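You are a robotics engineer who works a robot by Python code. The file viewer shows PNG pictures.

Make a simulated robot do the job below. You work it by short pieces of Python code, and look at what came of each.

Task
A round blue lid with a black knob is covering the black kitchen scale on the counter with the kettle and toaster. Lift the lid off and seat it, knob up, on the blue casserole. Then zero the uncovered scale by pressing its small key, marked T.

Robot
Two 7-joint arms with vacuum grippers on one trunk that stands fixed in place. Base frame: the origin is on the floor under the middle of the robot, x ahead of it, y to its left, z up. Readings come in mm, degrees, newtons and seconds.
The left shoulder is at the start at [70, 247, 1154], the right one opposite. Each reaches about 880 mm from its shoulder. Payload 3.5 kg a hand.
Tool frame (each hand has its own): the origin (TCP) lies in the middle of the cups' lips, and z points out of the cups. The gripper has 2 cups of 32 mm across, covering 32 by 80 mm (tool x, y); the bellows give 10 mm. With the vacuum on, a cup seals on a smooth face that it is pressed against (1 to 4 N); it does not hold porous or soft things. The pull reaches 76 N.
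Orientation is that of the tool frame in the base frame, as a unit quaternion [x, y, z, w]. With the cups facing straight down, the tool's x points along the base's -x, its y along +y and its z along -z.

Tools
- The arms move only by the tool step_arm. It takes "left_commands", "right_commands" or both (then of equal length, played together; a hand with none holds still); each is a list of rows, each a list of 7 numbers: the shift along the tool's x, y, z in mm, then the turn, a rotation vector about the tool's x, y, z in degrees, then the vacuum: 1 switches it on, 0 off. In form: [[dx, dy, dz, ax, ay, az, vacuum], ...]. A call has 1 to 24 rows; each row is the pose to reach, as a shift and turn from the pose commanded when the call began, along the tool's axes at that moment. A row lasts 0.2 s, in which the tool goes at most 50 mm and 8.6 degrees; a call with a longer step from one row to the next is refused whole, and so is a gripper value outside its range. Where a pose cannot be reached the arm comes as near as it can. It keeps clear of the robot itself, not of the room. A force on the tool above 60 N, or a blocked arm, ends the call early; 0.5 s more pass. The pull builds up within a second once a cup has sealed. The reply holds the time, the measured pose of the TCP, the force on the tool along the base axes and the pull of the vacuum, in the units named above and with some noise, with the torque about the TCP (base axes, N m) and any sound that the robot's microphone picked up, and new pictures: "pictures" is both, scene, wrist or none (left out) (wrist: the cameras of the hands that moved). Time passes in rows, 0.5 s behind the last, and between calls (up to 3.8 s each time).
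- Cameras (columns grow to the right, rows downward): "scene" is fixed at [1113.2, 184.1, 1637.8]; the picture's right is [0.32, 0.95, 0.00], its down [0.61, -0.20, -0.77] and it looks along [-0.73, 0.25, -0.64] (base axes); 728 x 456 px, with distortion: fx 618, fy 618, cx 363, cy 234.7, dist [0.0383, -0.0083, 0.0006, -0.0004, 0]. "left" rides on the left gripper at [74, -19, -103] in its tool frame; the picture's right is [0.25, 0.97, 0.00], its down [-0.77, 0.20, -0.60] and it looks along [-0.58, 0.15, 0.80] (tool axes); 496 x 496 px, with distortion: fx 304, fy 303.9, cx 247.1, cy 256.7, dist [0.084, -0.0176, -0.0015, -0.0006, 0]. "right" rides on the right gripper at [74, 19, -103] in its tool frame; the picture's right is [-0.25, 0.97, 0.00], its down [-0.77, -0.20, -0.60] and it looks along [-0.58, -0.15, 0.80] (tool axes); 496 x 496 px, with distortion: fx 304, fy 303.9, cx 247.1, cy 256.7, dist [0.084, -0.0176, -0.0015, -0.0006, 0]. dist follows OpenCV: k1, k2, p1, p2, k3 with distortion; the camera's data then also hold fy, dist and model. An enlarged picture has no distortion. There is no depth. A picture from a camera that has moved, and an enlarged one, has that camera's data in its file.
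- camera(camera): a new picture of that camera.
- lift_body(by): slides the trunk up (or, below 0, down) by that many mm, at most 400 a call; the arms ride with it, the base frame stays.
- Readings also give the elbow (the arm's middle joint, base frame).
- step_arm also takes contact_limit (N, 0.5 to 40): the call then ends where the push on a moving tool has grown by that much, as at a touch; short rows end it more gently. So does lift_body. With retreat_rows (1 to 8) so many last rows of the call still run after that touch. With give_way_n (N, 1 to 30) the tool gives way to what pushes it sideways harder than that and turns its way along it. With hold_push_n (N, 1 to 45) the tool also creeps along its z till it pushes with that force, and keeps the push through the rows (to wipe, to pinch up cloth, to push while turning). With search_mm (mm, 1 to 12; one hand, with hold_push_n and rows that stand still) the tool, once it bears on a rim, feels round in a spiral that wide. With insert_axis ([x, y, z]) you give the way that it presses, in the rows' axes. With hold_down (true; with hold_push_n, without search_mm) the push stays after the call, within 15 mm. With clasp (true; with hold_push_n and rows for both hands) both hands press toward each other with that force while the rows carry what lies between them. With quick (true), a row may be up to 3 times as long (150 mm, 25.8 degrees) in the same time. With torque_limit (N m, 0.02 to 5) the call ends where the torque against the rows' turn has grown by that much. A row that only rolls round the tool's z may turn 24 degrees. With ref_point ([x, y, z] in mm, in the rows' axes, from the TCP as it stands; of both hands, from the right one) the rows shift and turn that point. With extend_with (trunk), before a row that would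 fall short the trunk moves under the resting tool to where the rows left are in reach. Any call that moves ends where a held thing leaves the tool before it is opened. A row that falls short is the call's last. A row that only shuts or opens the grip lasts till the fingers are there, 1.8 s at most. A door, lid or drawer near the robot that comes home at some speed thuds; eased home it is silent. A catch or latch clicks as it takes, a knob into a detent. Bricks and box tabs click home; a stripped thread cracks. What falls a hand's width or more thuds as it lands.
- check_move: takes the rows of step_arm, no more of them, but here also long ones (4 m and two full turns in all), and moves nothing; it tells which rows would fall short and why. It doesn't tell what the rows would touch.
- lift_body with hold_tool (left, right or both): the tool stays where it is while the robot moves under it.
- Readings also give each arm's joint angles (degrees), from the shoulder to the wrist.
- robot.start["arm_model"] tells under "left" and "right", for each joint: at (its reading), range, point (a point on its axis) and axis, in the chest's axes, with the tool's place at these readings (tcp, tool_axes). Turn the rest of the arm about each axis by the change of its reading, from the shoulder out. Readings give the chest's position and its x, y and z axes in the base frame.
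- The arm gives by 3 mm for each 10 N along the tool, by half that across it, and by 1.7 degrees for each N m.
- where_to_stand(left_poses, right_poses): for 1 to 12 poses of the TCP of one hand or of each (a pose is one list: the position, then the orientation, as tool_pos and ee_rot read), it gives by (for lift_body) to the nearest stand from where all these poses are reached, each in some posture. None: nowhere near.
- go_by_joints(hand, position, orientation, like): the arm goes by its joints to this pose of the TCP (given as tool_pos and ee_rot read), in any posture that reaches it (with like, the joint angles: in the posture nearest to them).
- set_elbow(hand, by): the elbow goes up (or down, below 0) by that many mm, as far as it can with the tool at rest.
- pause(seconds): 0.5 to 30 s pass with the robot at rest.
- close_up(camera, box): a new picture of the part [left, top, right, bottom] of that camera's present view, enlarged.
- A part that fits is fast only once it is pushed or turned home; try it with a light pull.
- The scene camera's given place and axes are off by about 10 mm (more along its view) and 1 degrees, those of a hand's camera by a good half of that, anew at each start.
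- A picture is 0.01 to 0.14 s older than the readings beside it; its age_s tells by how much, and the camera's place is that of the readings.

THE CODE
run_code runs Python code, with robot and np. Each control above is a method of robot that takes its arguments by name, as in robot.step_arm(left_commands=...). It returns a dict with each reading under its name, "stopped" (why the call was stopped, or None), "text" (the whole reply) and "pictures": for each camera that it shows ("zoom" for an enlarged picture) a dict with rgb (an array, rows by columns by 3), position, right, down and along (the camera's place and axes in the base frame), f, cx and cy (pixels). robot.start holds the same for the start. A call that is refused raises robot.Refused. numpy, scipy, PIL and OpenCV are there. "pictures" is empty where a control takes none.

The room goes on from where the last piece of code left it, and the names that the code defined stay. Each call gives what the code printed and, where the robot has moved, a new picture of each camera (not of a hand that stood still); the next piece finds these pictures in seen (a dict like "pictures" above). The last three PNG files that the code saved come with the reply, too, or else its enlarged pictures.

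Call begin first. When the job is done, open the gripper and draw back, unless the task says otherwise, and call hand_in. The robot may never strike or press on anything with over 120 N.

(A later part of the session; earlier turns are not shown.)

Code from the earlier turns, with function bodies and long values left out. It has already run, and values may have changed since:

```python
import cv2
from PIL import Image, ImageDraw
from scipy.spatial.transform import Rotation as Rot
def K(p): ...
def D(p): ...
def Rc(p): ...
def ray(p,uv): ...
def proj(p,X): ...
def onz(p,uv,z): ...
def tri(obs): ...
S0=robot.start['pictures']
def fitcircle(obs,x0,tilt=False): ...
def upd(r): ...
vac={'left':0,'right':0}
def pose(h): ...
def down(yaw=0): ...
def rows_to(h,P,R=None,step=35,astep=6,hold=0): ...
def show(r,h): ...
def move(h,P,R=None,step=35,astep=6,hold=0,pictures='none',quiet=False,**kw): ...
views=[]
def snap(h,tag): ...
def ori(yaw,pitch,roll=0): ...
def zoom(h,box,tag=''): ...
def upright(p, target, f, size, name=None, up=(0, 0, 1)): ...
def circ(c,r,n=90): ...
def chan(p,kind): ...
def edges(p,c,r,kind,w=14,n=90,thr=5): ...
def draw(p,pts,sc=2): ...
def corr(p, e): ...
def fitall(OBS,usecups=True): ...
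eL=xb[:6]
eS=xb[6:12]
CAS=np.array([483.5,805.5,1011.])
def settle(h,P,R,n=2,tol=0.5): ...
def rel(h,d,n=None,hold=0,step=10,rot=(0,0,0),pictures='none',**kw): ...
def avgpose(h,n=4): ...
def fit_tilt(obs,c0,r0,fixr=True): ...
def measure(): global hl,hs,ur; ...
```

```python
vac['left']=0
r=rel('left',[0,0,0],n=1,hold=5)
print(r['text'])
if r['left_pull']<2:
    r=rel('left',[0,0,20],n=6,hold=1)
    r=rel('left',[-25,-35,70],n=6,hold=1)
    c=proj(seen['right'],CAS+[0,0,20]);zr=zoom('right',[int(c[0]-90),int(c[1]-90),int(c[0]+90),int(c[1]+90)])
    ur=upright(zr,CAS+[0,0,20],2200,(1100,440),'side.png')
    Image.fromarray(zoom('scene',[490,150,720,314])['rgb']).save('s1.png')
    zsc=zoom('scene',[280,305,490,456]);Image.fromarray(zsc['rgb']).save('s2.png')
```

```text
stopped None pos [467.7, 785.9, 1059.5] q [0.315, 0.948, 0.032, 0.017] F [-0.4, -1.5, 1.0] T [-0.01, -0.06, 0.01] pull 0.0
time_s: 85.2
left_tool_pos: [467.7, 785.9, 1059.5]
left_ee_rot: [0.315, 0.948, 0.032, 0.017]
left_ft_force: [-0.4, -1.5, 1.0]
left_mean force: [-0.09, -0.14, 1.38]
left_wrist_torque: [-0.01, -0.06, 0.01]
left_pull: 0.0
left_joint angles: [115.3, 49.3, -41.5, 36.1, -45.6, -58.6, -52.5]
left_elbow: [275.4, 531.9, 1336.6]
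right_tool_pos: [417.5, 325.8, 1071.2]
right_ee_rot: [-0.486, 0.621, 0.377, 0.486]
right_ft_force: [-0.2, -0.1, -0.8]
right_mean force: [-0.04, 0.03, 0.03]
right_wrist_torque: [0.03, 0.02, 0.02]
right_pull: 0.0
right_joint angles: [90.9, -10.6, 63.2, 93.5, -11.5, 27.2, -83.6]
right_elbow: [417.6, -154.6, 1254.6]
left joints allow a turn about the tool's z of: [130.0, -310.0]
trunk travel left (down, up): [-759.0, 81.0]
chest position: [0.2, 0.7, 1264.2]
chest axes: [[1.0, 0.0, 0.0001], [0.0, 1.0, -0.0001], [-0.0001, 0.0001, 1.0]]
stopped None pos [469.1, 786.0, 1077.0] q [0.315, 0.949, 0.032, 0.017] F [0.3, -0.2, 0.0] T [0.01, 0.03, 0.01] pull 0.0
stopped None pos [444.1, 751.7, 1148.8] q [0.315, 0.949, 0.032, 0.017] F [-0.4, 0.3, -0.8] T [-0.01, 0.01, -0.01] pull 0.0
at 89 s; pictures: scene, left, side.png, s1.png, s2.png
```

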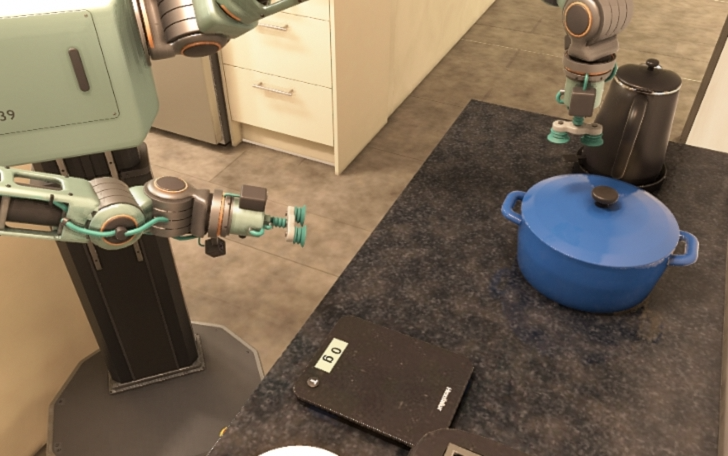

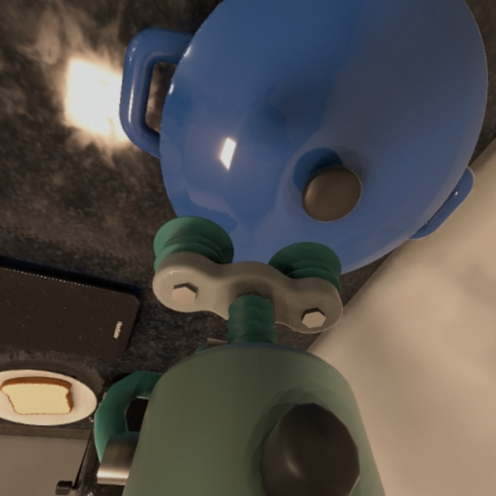

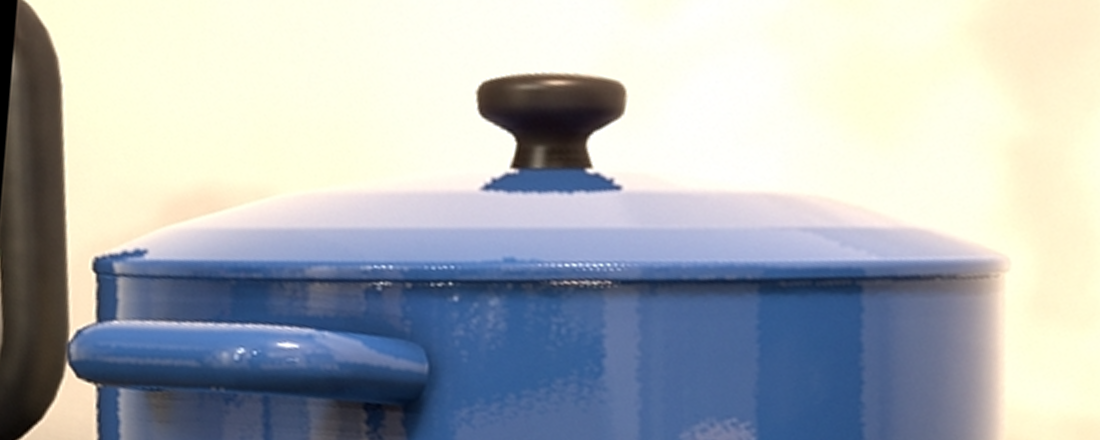

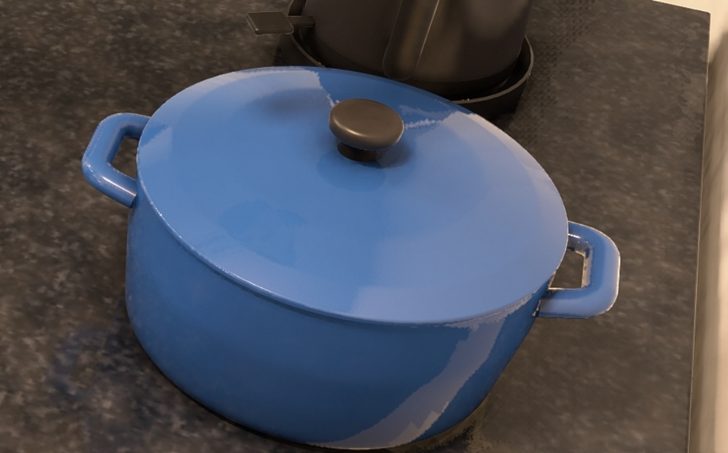

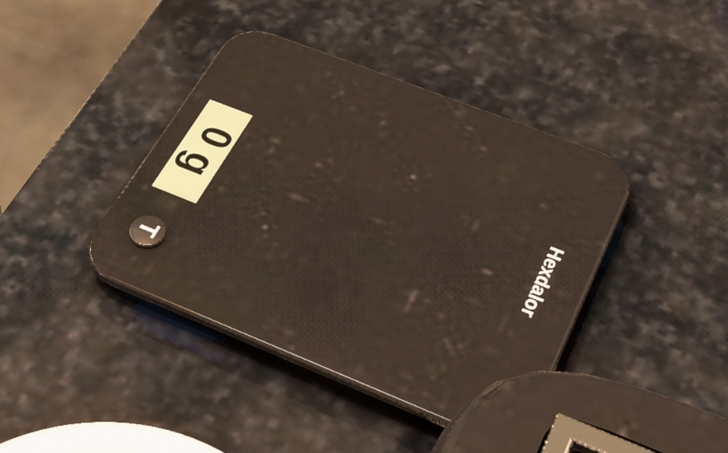

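```python
print(onz(corr(zsc,eS),[(148,230),(90,255),(245,30),(630,180)],918))
KEY=onz(corr(zsc,eS),(148,230),920)
r=move('right',[380,250,1060],ori(45,70))
r=move('right',[400,200,990],ori(25,52),hold=2); print(r['right_elbow'])
r=move('left',[520,480,1150],down(0))
r=move('left',[KEY[0]-15,KEY[1]+5,1050],down(0),hold=2);print(r['left_elbow'])
avgpose('left',2)
k1=snap('left','key1');c=proj(corr(k1,eL),KEY)
zk1=zoom('left',[int(c[0]-45),int(c[1]-45),int(c[0]+45),int(c[1]+45)])
kr=snap('right','keyr');c=proj(kr,KEY);print(c)
zkr=zoom('right',[int(c[0]-42),int(c[1]-42),int(c[0]+42),int(c[1]+42)])
ukr=upright(zkr,KEY,2400,(496,496))
Image.fromarray(np.hstack([zk1['rgb'],ukr['rgb']])).save('m.png')
```

```text
[[579.3 290.1 918. ]
 [584.1 260.9 918. ]
 [473.6 372.4 918. ]
 [627.4 517.3 918. ]]
stopped None pos [381.7, 252.1, 1059.6] q [-0.312, 0.757, 0.218, 0.53] F [0.1, 0.6, 0.4] T [0.02, 0.02, -0.02] pull 0.1
stopped None pos [400.6, 199.7, 989.1] q [-0.195, 0.878, 0.097, 0.426] F [0.2, 0.2, -0.5] T [-0.01, -0.03, 0.0] pull 0.0
[320.9, -170.6, 1014.4]
stopped None pos [522.3, 479.7, 1148.5] q [0.003, 1.0, 0.001, -0.001] F [-0.7, 0.0, 0.2] T [-0.03, -0.01, 0.0] pull 0.0
stopped None pos [566.0, 294.7, 1049.3] q [-0.001, 1.0, 0.0, 0.001] F [-0.3, 1.3, 0.6] T [-0.02, 0.01, 0.01] pull 0.0
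[360.8, 183.8, 1463.5]
avg [ 565.95  294.95 1049.5 ] F [-0.7   0.1  -0.35] T [ 0.   -0.04  0.01] pull 0.0
[267. 192.]
at 100 s; pictures: scene, right, left, m.png
```

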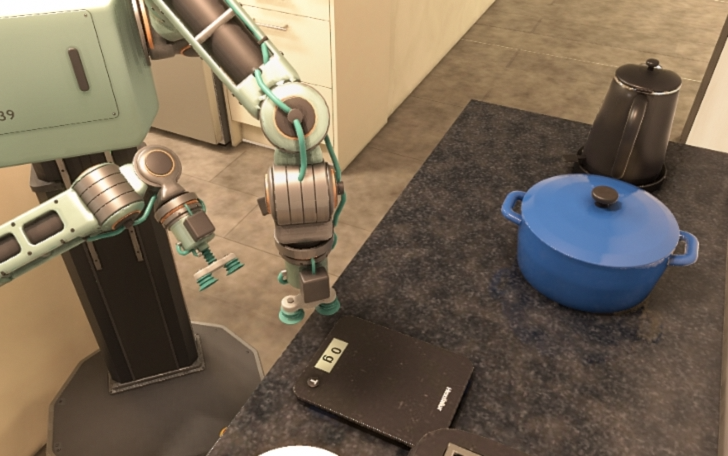

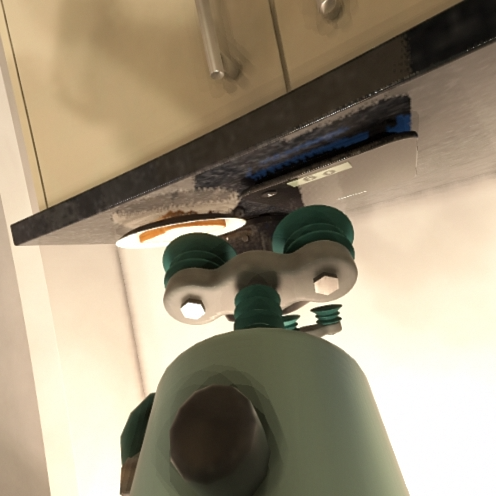

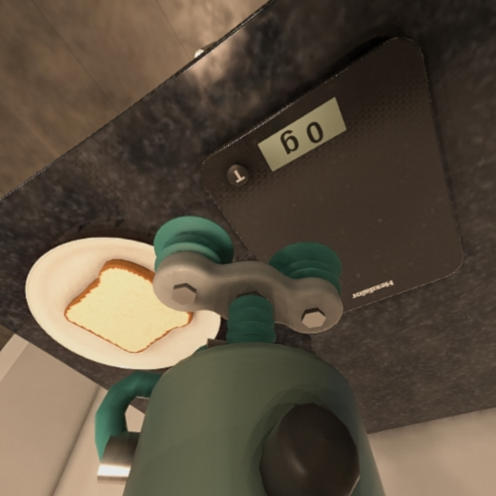

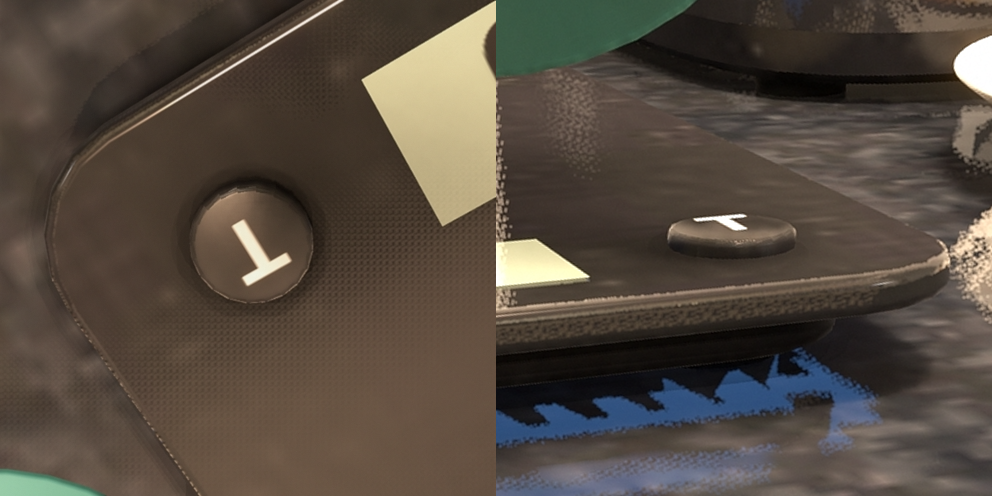

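```python
KEY,e=tri([(corr(zk1,eL),(252,245)),(corr(zsc,eS),(148,230))]);print(KEY,e)
print(onz(corr(zk1,eL),[(252,245),(191,245),(313,245)],921))
print('display',tri([(corr(zk1,eL),(362,80)),(corr(zsc,eS),(152,186))]),tri([(corr(zk1,eL),(443,226)),(corr(zsc,eS),(196,204))]))
KEY=onz(corr(zk1,eL),(252,245),921)
RP=down(-45)*Rot.from_euler('x',-22,degrees=True)
tip_t=np.array([0,-39.5,0])
print('tip offset',RP.apply(tip_t),'z axis',RP.apply([0,0,100]))
Pk=KEY+[0,0,14]-RP.apply(tip_t)
print(Pk,robot.check_move(left_commands=rows_to('left',Pk,RP))['text'])
```

```text
[580.5 290.1 919.7] [0.2577102995468354, 0.25771029954673813]
[[580.1 290.3 921. ]
 [582.2 281.8 921. ]
 [577.9 298.8 921. ]]
display (array([554.7, 299.4, 917.4]), [0.3616499896703559, 0.36164998967047574]) (array([571.8, 316.3, 917.3]), [0.40495104356718753, 0.4049510435672471])
tip offset [-25.9 -25.9 -14.8] z axis [ 26.5  26.5 -92.7]
[605.9 316.2 949.8] every row is in reach
at 100 s; pictures: scene
```

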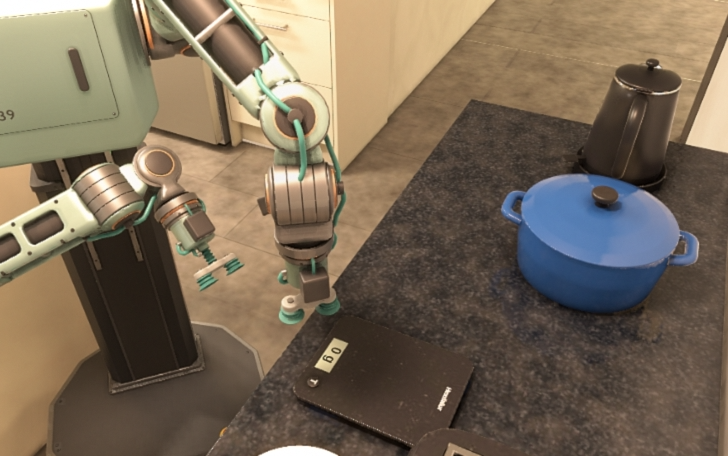

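```python
KEY=np.array([580.4,290.2,920.])
Pk=KEY+[0,0,7]-RP.apply(tip_t)
r=move('left',Pk+[0,0,70],RP,hold=1);print(r['left_elbow'],r['right_elbow'])
r=move('left',Pk+[0,0,12],RP,step=12,hold=2)
P,R=avgpose('left',3)
tip=P+R.apply(tip_t)
r=rel('left',KEY+[0,0,7]-tip,n=4,hold=2)
P,R=avgpose('left',3);print('tip',P+R.apply(tip_t))
def keylook(name='m.png'):
    global ukr,zks,zkl
    kr=snap('right','keyr');c=proj(kr,KEY+[0,0,5])
    zkr=zoom('right',[int(c[0]-42),int(c[1]-42),int(c[0]+42),int(c[1]+42)])
    ukr=upright(zkr,KEY+[0,0,5],2400,(496,456))
    zks=zoom('scene',[270,340,380,409])
    Image.fromarray(np.hstack([ukr['rgb'],cv2.resize(zks['rgb'],(728,456))])).save(name)
keylook()
```

```text
stopped None pos [605.4, 316.8, 1012.6] q [0.375, 0.907, 0.177, 0.071] F [-0.7, 0.7, 0.5] T [0.0, -0.02, -0.03] pull 0.1
[368.9, 180.4, 1451.7] [318.1, -175.3, 1015.9]
stopped None pos [608.1, 316.0, 953.9] q [0.374, 0.908, 0.177, 0.071] F [0.3, -0.2, -0.2] T [-0.01, 0.0, -0.02] pull 0.1
avg [608.1  315.97 954.1 ] F [0.1  0.03 0.27] T [ 0.01 -0.    0.  ] pull 0.1
stopped None pos [605.4, 315.6, 941.9] q [0.374, 0.908, 0.177, 0.071] F [0.0, 1.6, -0.2] T [-0.01, -0.04, -0.01] pull 0.1
avg [605.47 315.6  941.9 ] F [ 0.27 -0.2  -0.5 ] T [-0.02 -0.01  0.01] pull 0.1
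tip [579.7 289.6 927.1]
at 108 s; pictures: scene, left, m.png
```

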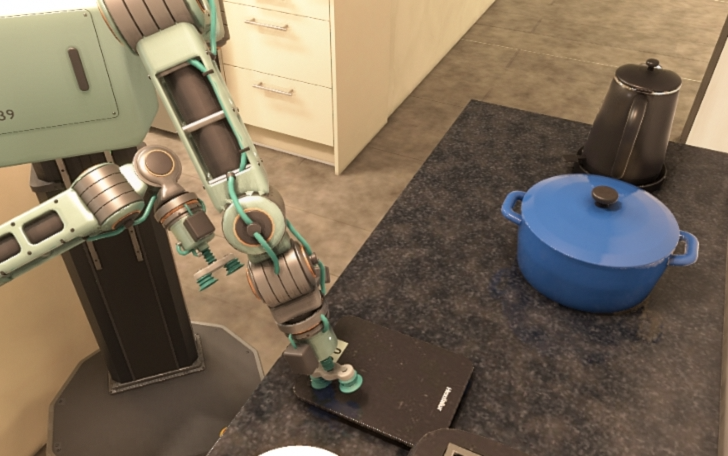

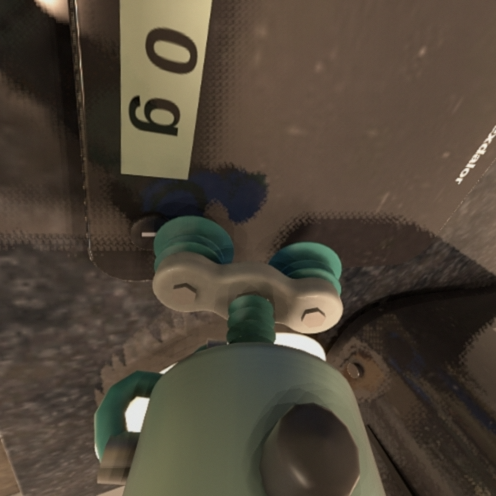

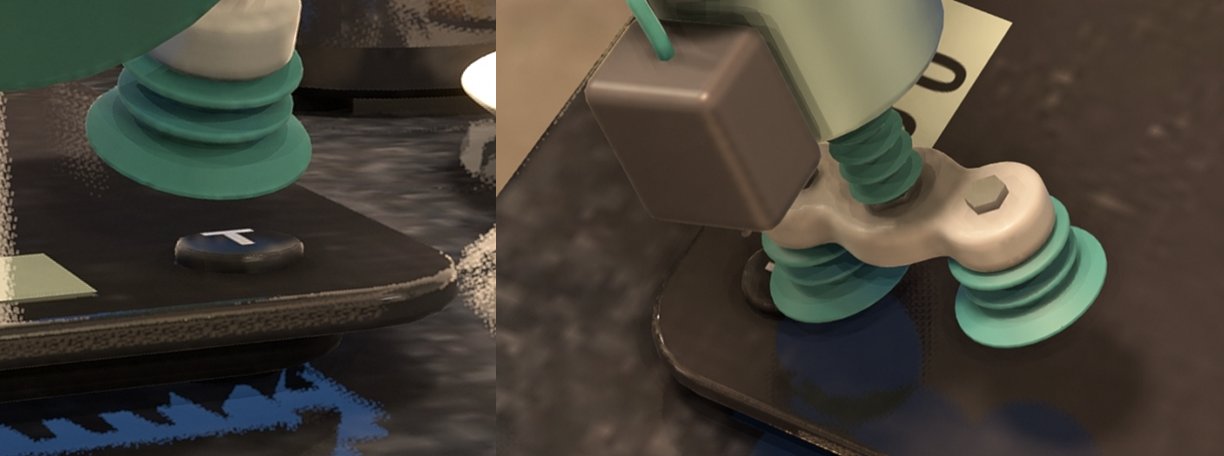

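```python
r=rel('left',[-0.5,-0.5,-5],n=3,hold=1,contact_limit=3)
ax=RP.apply([0,0,1]); dvec=0.5*ax+0.5*np.array([0,0,-1.]); dvec/=np.linalg.norm(dvec)
r=rel('left',dvec*16,n=12,contact_limit=7)
print(r['text'])
c=proj(seen['right'] if 'right' in seen else views[-3],KEY+[0,0,5]) if False else np.array([267,197])
zb=zoom('right',[int(c[0]-42),int(c[1]-42),int(c[0]+42),int(c[1]+42)])
zbl=snap('left','pressed')
r=rel('left',[-3,-3,30],n=3,hold=1)
print(r['text'])
za=zoom('right',[int(c[0]-42),int(c[1]-42),int(c[0]+42),int(c[1]+42)])
Image.fromarray(np.hstack([upright(zb,KEY+[0,0,5],2400,(496,496))['rgb'],upright(za,KEY+[0,0,5],2400,(496,496))['rgb'],zbl['rgb']])).save('m.png')
```

```text
stopped None pos [604.1, 314.8, 936.3] q [0.374, 0.908, 0.177, 0.071] F [0.1, 0.3, -0.2] T [-0.01, 0.0, -0.01] pull 0.1
stopped None pos [605.7, 316.4, 922.6] q [0.372, 0.908, 0.176, 0.071] F [0.3, 0.0, 2.3] T [-0.06, 0.11, 0.01] pull 0.0
  !! heard: click
time_s: 112.6
left_tool_pos: [605.7, 316.4, 922.6]
left_ee_rot: [0.372, 0.908, 0.176, 0.071]
left_ft_force: [0.3, 0.0, 2.3]
left_wrist_torque: [-0.06, 0.11, 0.01]
left_pull: 0.0
left_joint angles: [115.0, -10.9, -14.2, 94.6, -0.4, -7.1, -38.8]
left_elbow: [400.9, 185.9, 1384.4]
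right_tool_pos: [400.4, 199.5, 989.3]
right_ee_rot: [-0.195, 0.878, 0.097, 0.426]
right_ft_force: [0.3, -0.2, -0.5]
right_wrist_torque: [-0.05, -0.01, 0.0]
right_pull: 0.0
right_joint angles: [44.1, -7.0, 101.5, 106.9, 31.0, 94.1, -87.9]
right_elbow: [318.1, -175.3, 1015.9]
left joints allow a turn about the tool's z of: [90.0, -250.0]
trunk travel left (down, up): [-759.0, 81.0]
chest position: [0.1, 0.0, 1263.2]
chest axes: [[1.0, 0.0, 0.0001], [0.0, 1.0, 0.0], [-0.0001, 0.0, 1.0]]
heard: click
stopped None pos [603.1, 313.4, 951.3] q [0.373, 0.908, 0.177, 0.071] F [-0.7, 0.2, 0.3] T [0.03, -0.02, 0.0] pull 0.0
time_s: 113.9
left_tool_pos: [603.1, 313.4, 951.3]
left_ee_rot: [0.373, 0.908, 0.177, 0.071]
left_ft_force: [-0.7, 0.2, 0.3]
left_wrist_torque: [0.03, -0.02, 0.0]
left_pull: 0.0
left_joint angles: [119.2, -11.7, -14.1, 97.5, -1.0, -8.4, -39.1]
left_elbow: [392.5, 181.5, 1408.0]
right_tool_pos: [400.7, 199.6, 989.2]
right_ee_rot: [-0.195, 0.878, 0.097, 0.426]
right_ft_force: [-0.9, 0.2, 0.6]
right_wrist_torque: [0.03, 0.01, 0.01]
right_pull: 0.0
right_joint angles: [44.1, -7.0, 101.5, 106.9, 31.0, 94.1, -88.0]
right_elbow: [318.1, -175.3, 1015.9]
left joints allow a turn about the tool's z of: [80.0, -240.0]
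trunk travel left (down, up): [-759.0, 81.0]
chest position: [0.5, 0.2, 1263.2]
chest axes: [[1.0, 0.0, -0.0003], [0.0, 1.0, -0.0002], [0.0003, 0.0002, 1.0]]
at 114 s; pictures: scene, left, m.png
```

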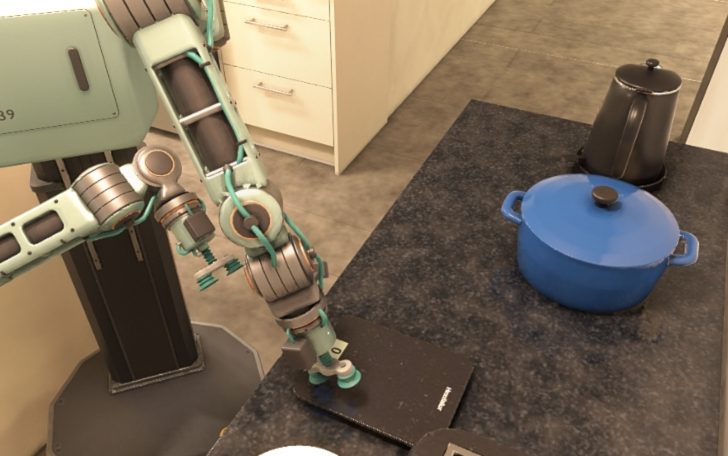

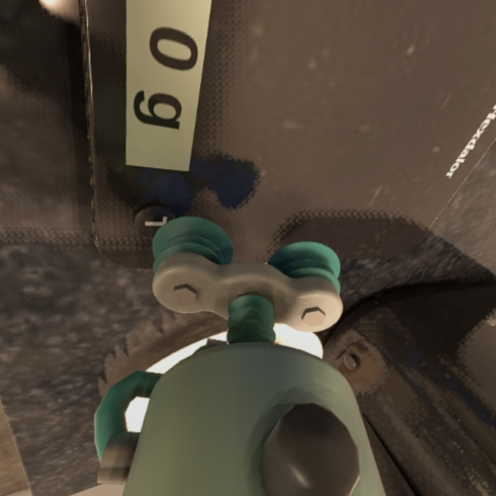

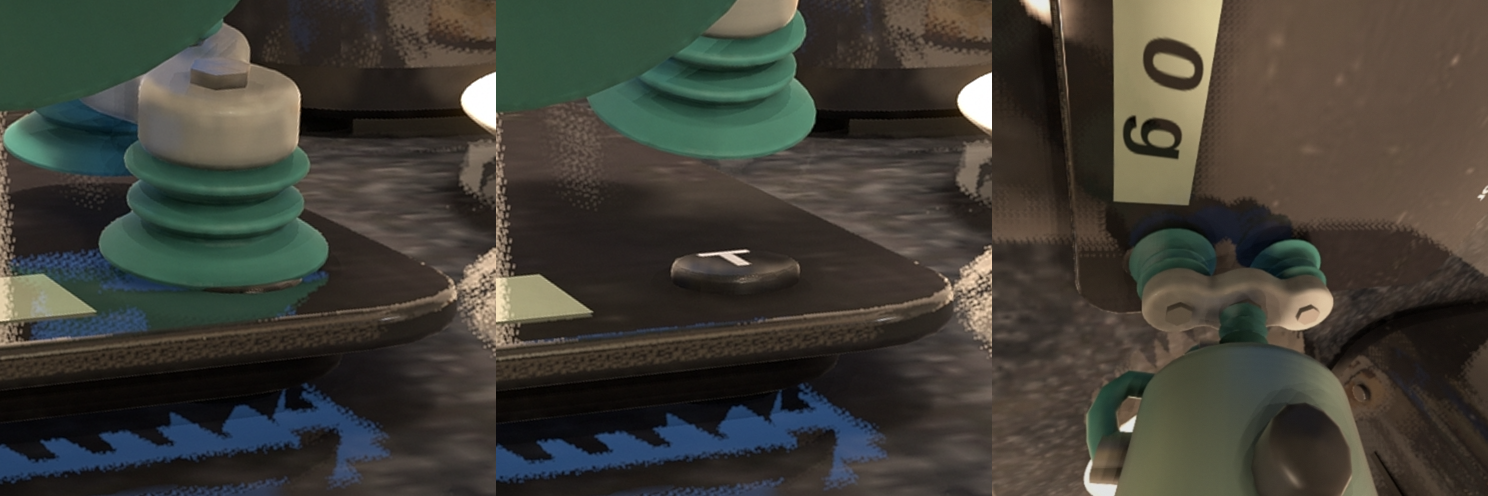

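```python
P,R=pose('left')
r=move('left',P+[0,15,120],R)
r=move('left',[450,450,1280],down(0))
r=move('right',[400,60,1130],ori(15,35))
r=upd(robot.pause(seconds=2))
a=zoom('scene',[280,305,490,456]);b=zoom('scene',[490,150,720,314])
Image.fromarray(np.hstack([a['rgb'],b['rgb']])).save('m.png')
now=snap('scene','end')
Image.fromarray(np.hstack([S0['scene']['rgb'],now['rgb']])).save('cmp.png')
print(r['text'])
```

```text
stopped None pos [604.0, 329.9, 1069.7] q [0.374, 0.907, 0.177, 0.072] F [0.1, 0.1, -0.5] T [0.02, 0.0, -0.02] pull 0.0
stopped None pos [446.8, 451.2, 1279.3] q [0.0, 1.0, 0.0, 0.002] F [-0.8, 0.2, 0.4] T [0.01, 0.0, -0.01] pull 0.1
stopped None pos [400.0, 121.3, 1070.8] q [-0.154, 0.92, 0.064, 0.356] F [0.0, -0.5, 0.9] T [0.02, -0.02, -0.03] pull 0.0
  !! right hand out of reach, approached as far as the arm can: row 4 (row 4: joint 6 at its end (1 is at the shoulder); short by 18.0 mm and 2.0 degrees)
time_s: 121.7
left_tool_pos: [449.0, 451.0, 1280.6]
left_ee_rot: [0.002, 1.0, -0.001, 0.0]
left_ft_force: [0.2, -0.4, 0.9]
left_mean force: [-0.14, 0.2, 0.0]
left_wrist_torque: [0.01, 0.02, 0.01]
left_pull: 0.0
left_joint angles: [166.3, 5.7, -29.7, 103.4, -4.2, -61.9, -26.6]
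left_elbow: [179.5, 296.2, 1599.1]
right_tool_pos: [399.8, 121.2, 1070.8]
right_ee_rot: [-0.153, 0.92, 0.064, 0.356]
right_ft_force: [-1.0, 0.6, 0.9]
right_mean force: [0.11, 0.07, 0.08]
right_wrist_torque: [0.0, -0.01, 0.04]
right_pull: 0.0
right_joint angles: [38.0, -6.6, 113.4, 122.3, -0.8, 115.1, -128.8]
right_elbow: [296.2, -176.3, 989.9]
trunk travel left (down, up): [-759.0, 81.0]
chest position: [0.9, -0.0, 1261.2]
chest axes: [[1.0, 0.0, -0.0001], [0.0, 1.0, -0.0002], [0.0001, 0.0002, 1.0]]
at 122 s; pictures: scene, right, left, m.png, cmp.png
```

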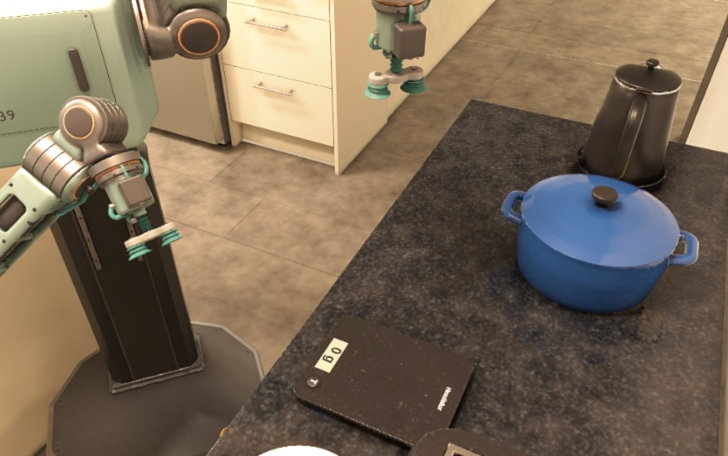

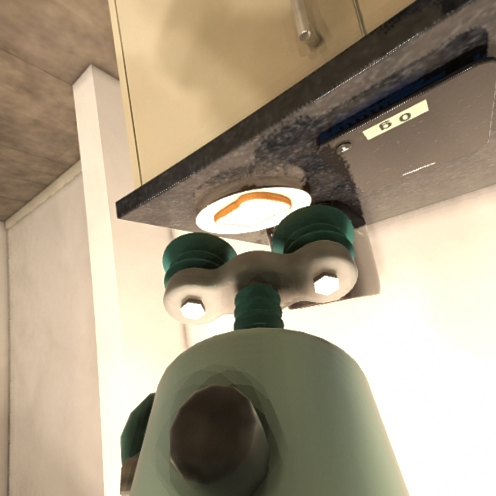

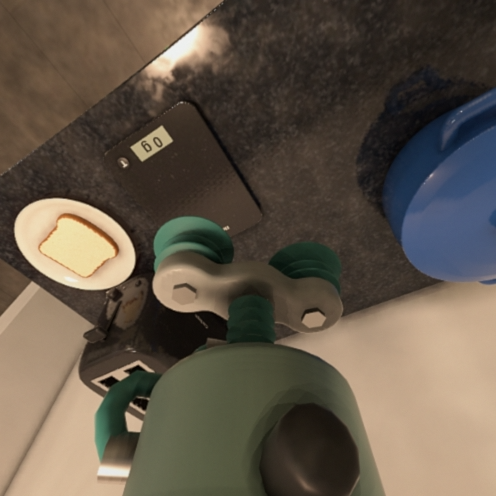

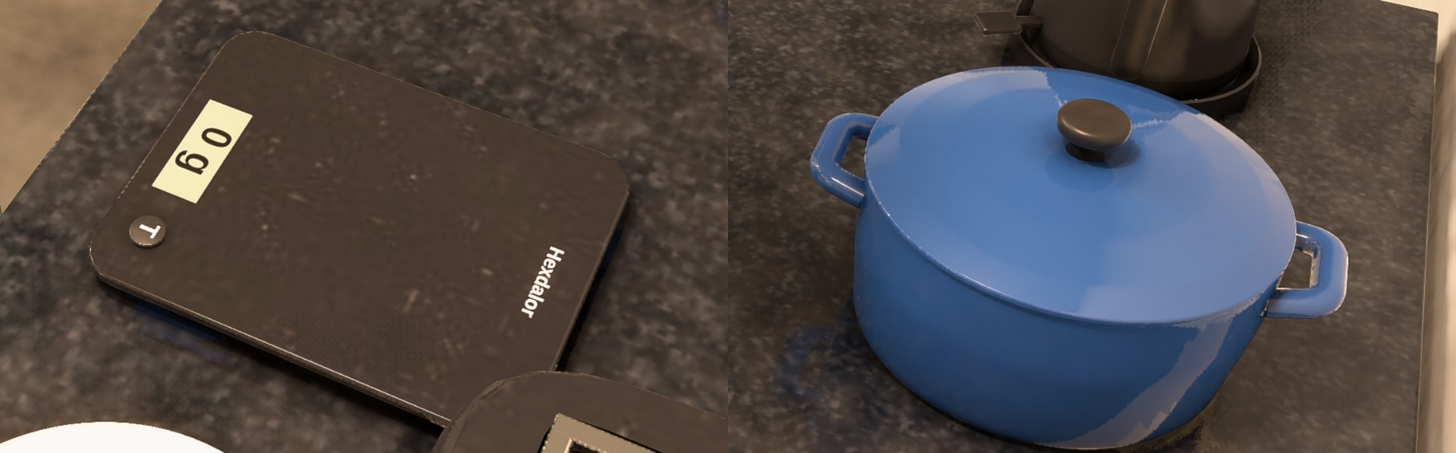

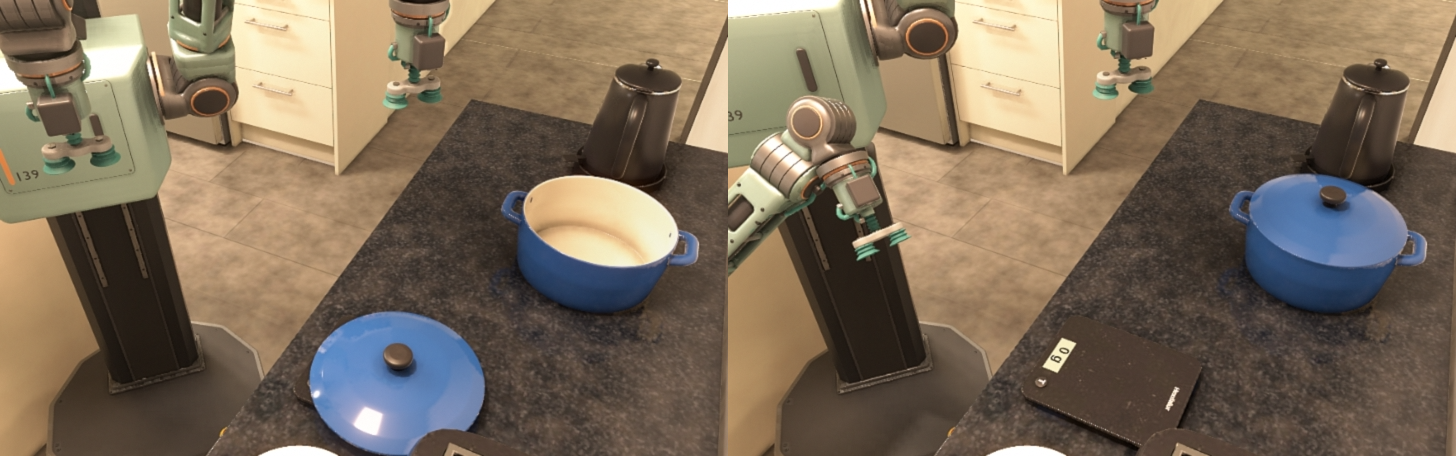

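```python
r=move('right',[450,100,1090],ori(18,65),hold=2);print(r['right_joint angles'],r['left_pull'],r['right_pull'])
```

```text
stopped None pos [448.9, 99.9, 1088.1] q [-0.137, 0.834, 0.085, 0.528] F [0.3, 0.3, -0.6] T [-0.01, -0.01, -0.01] pull 0.1
[58.7, 7.6, 98.0, 125.0, 8.3, 100.5, -98.7] 0.1 0.1
at 123 s; pictures: scene, right
```

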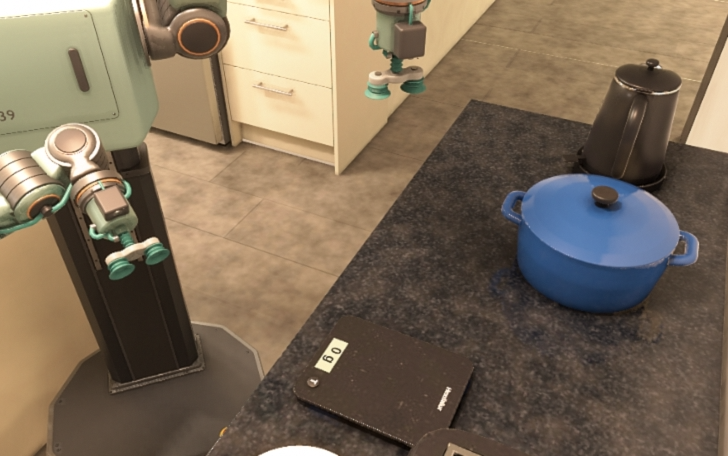

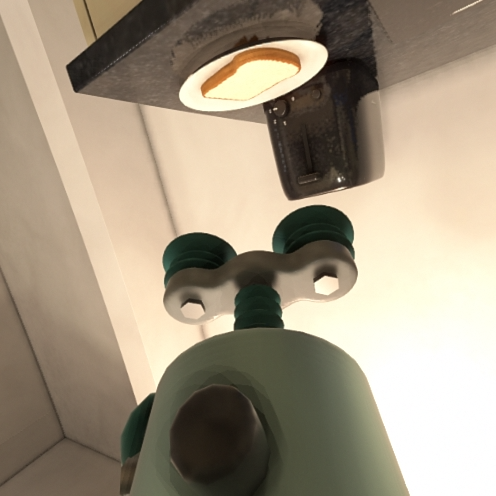

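Request:
hand_in()

```text
Handed in.
```

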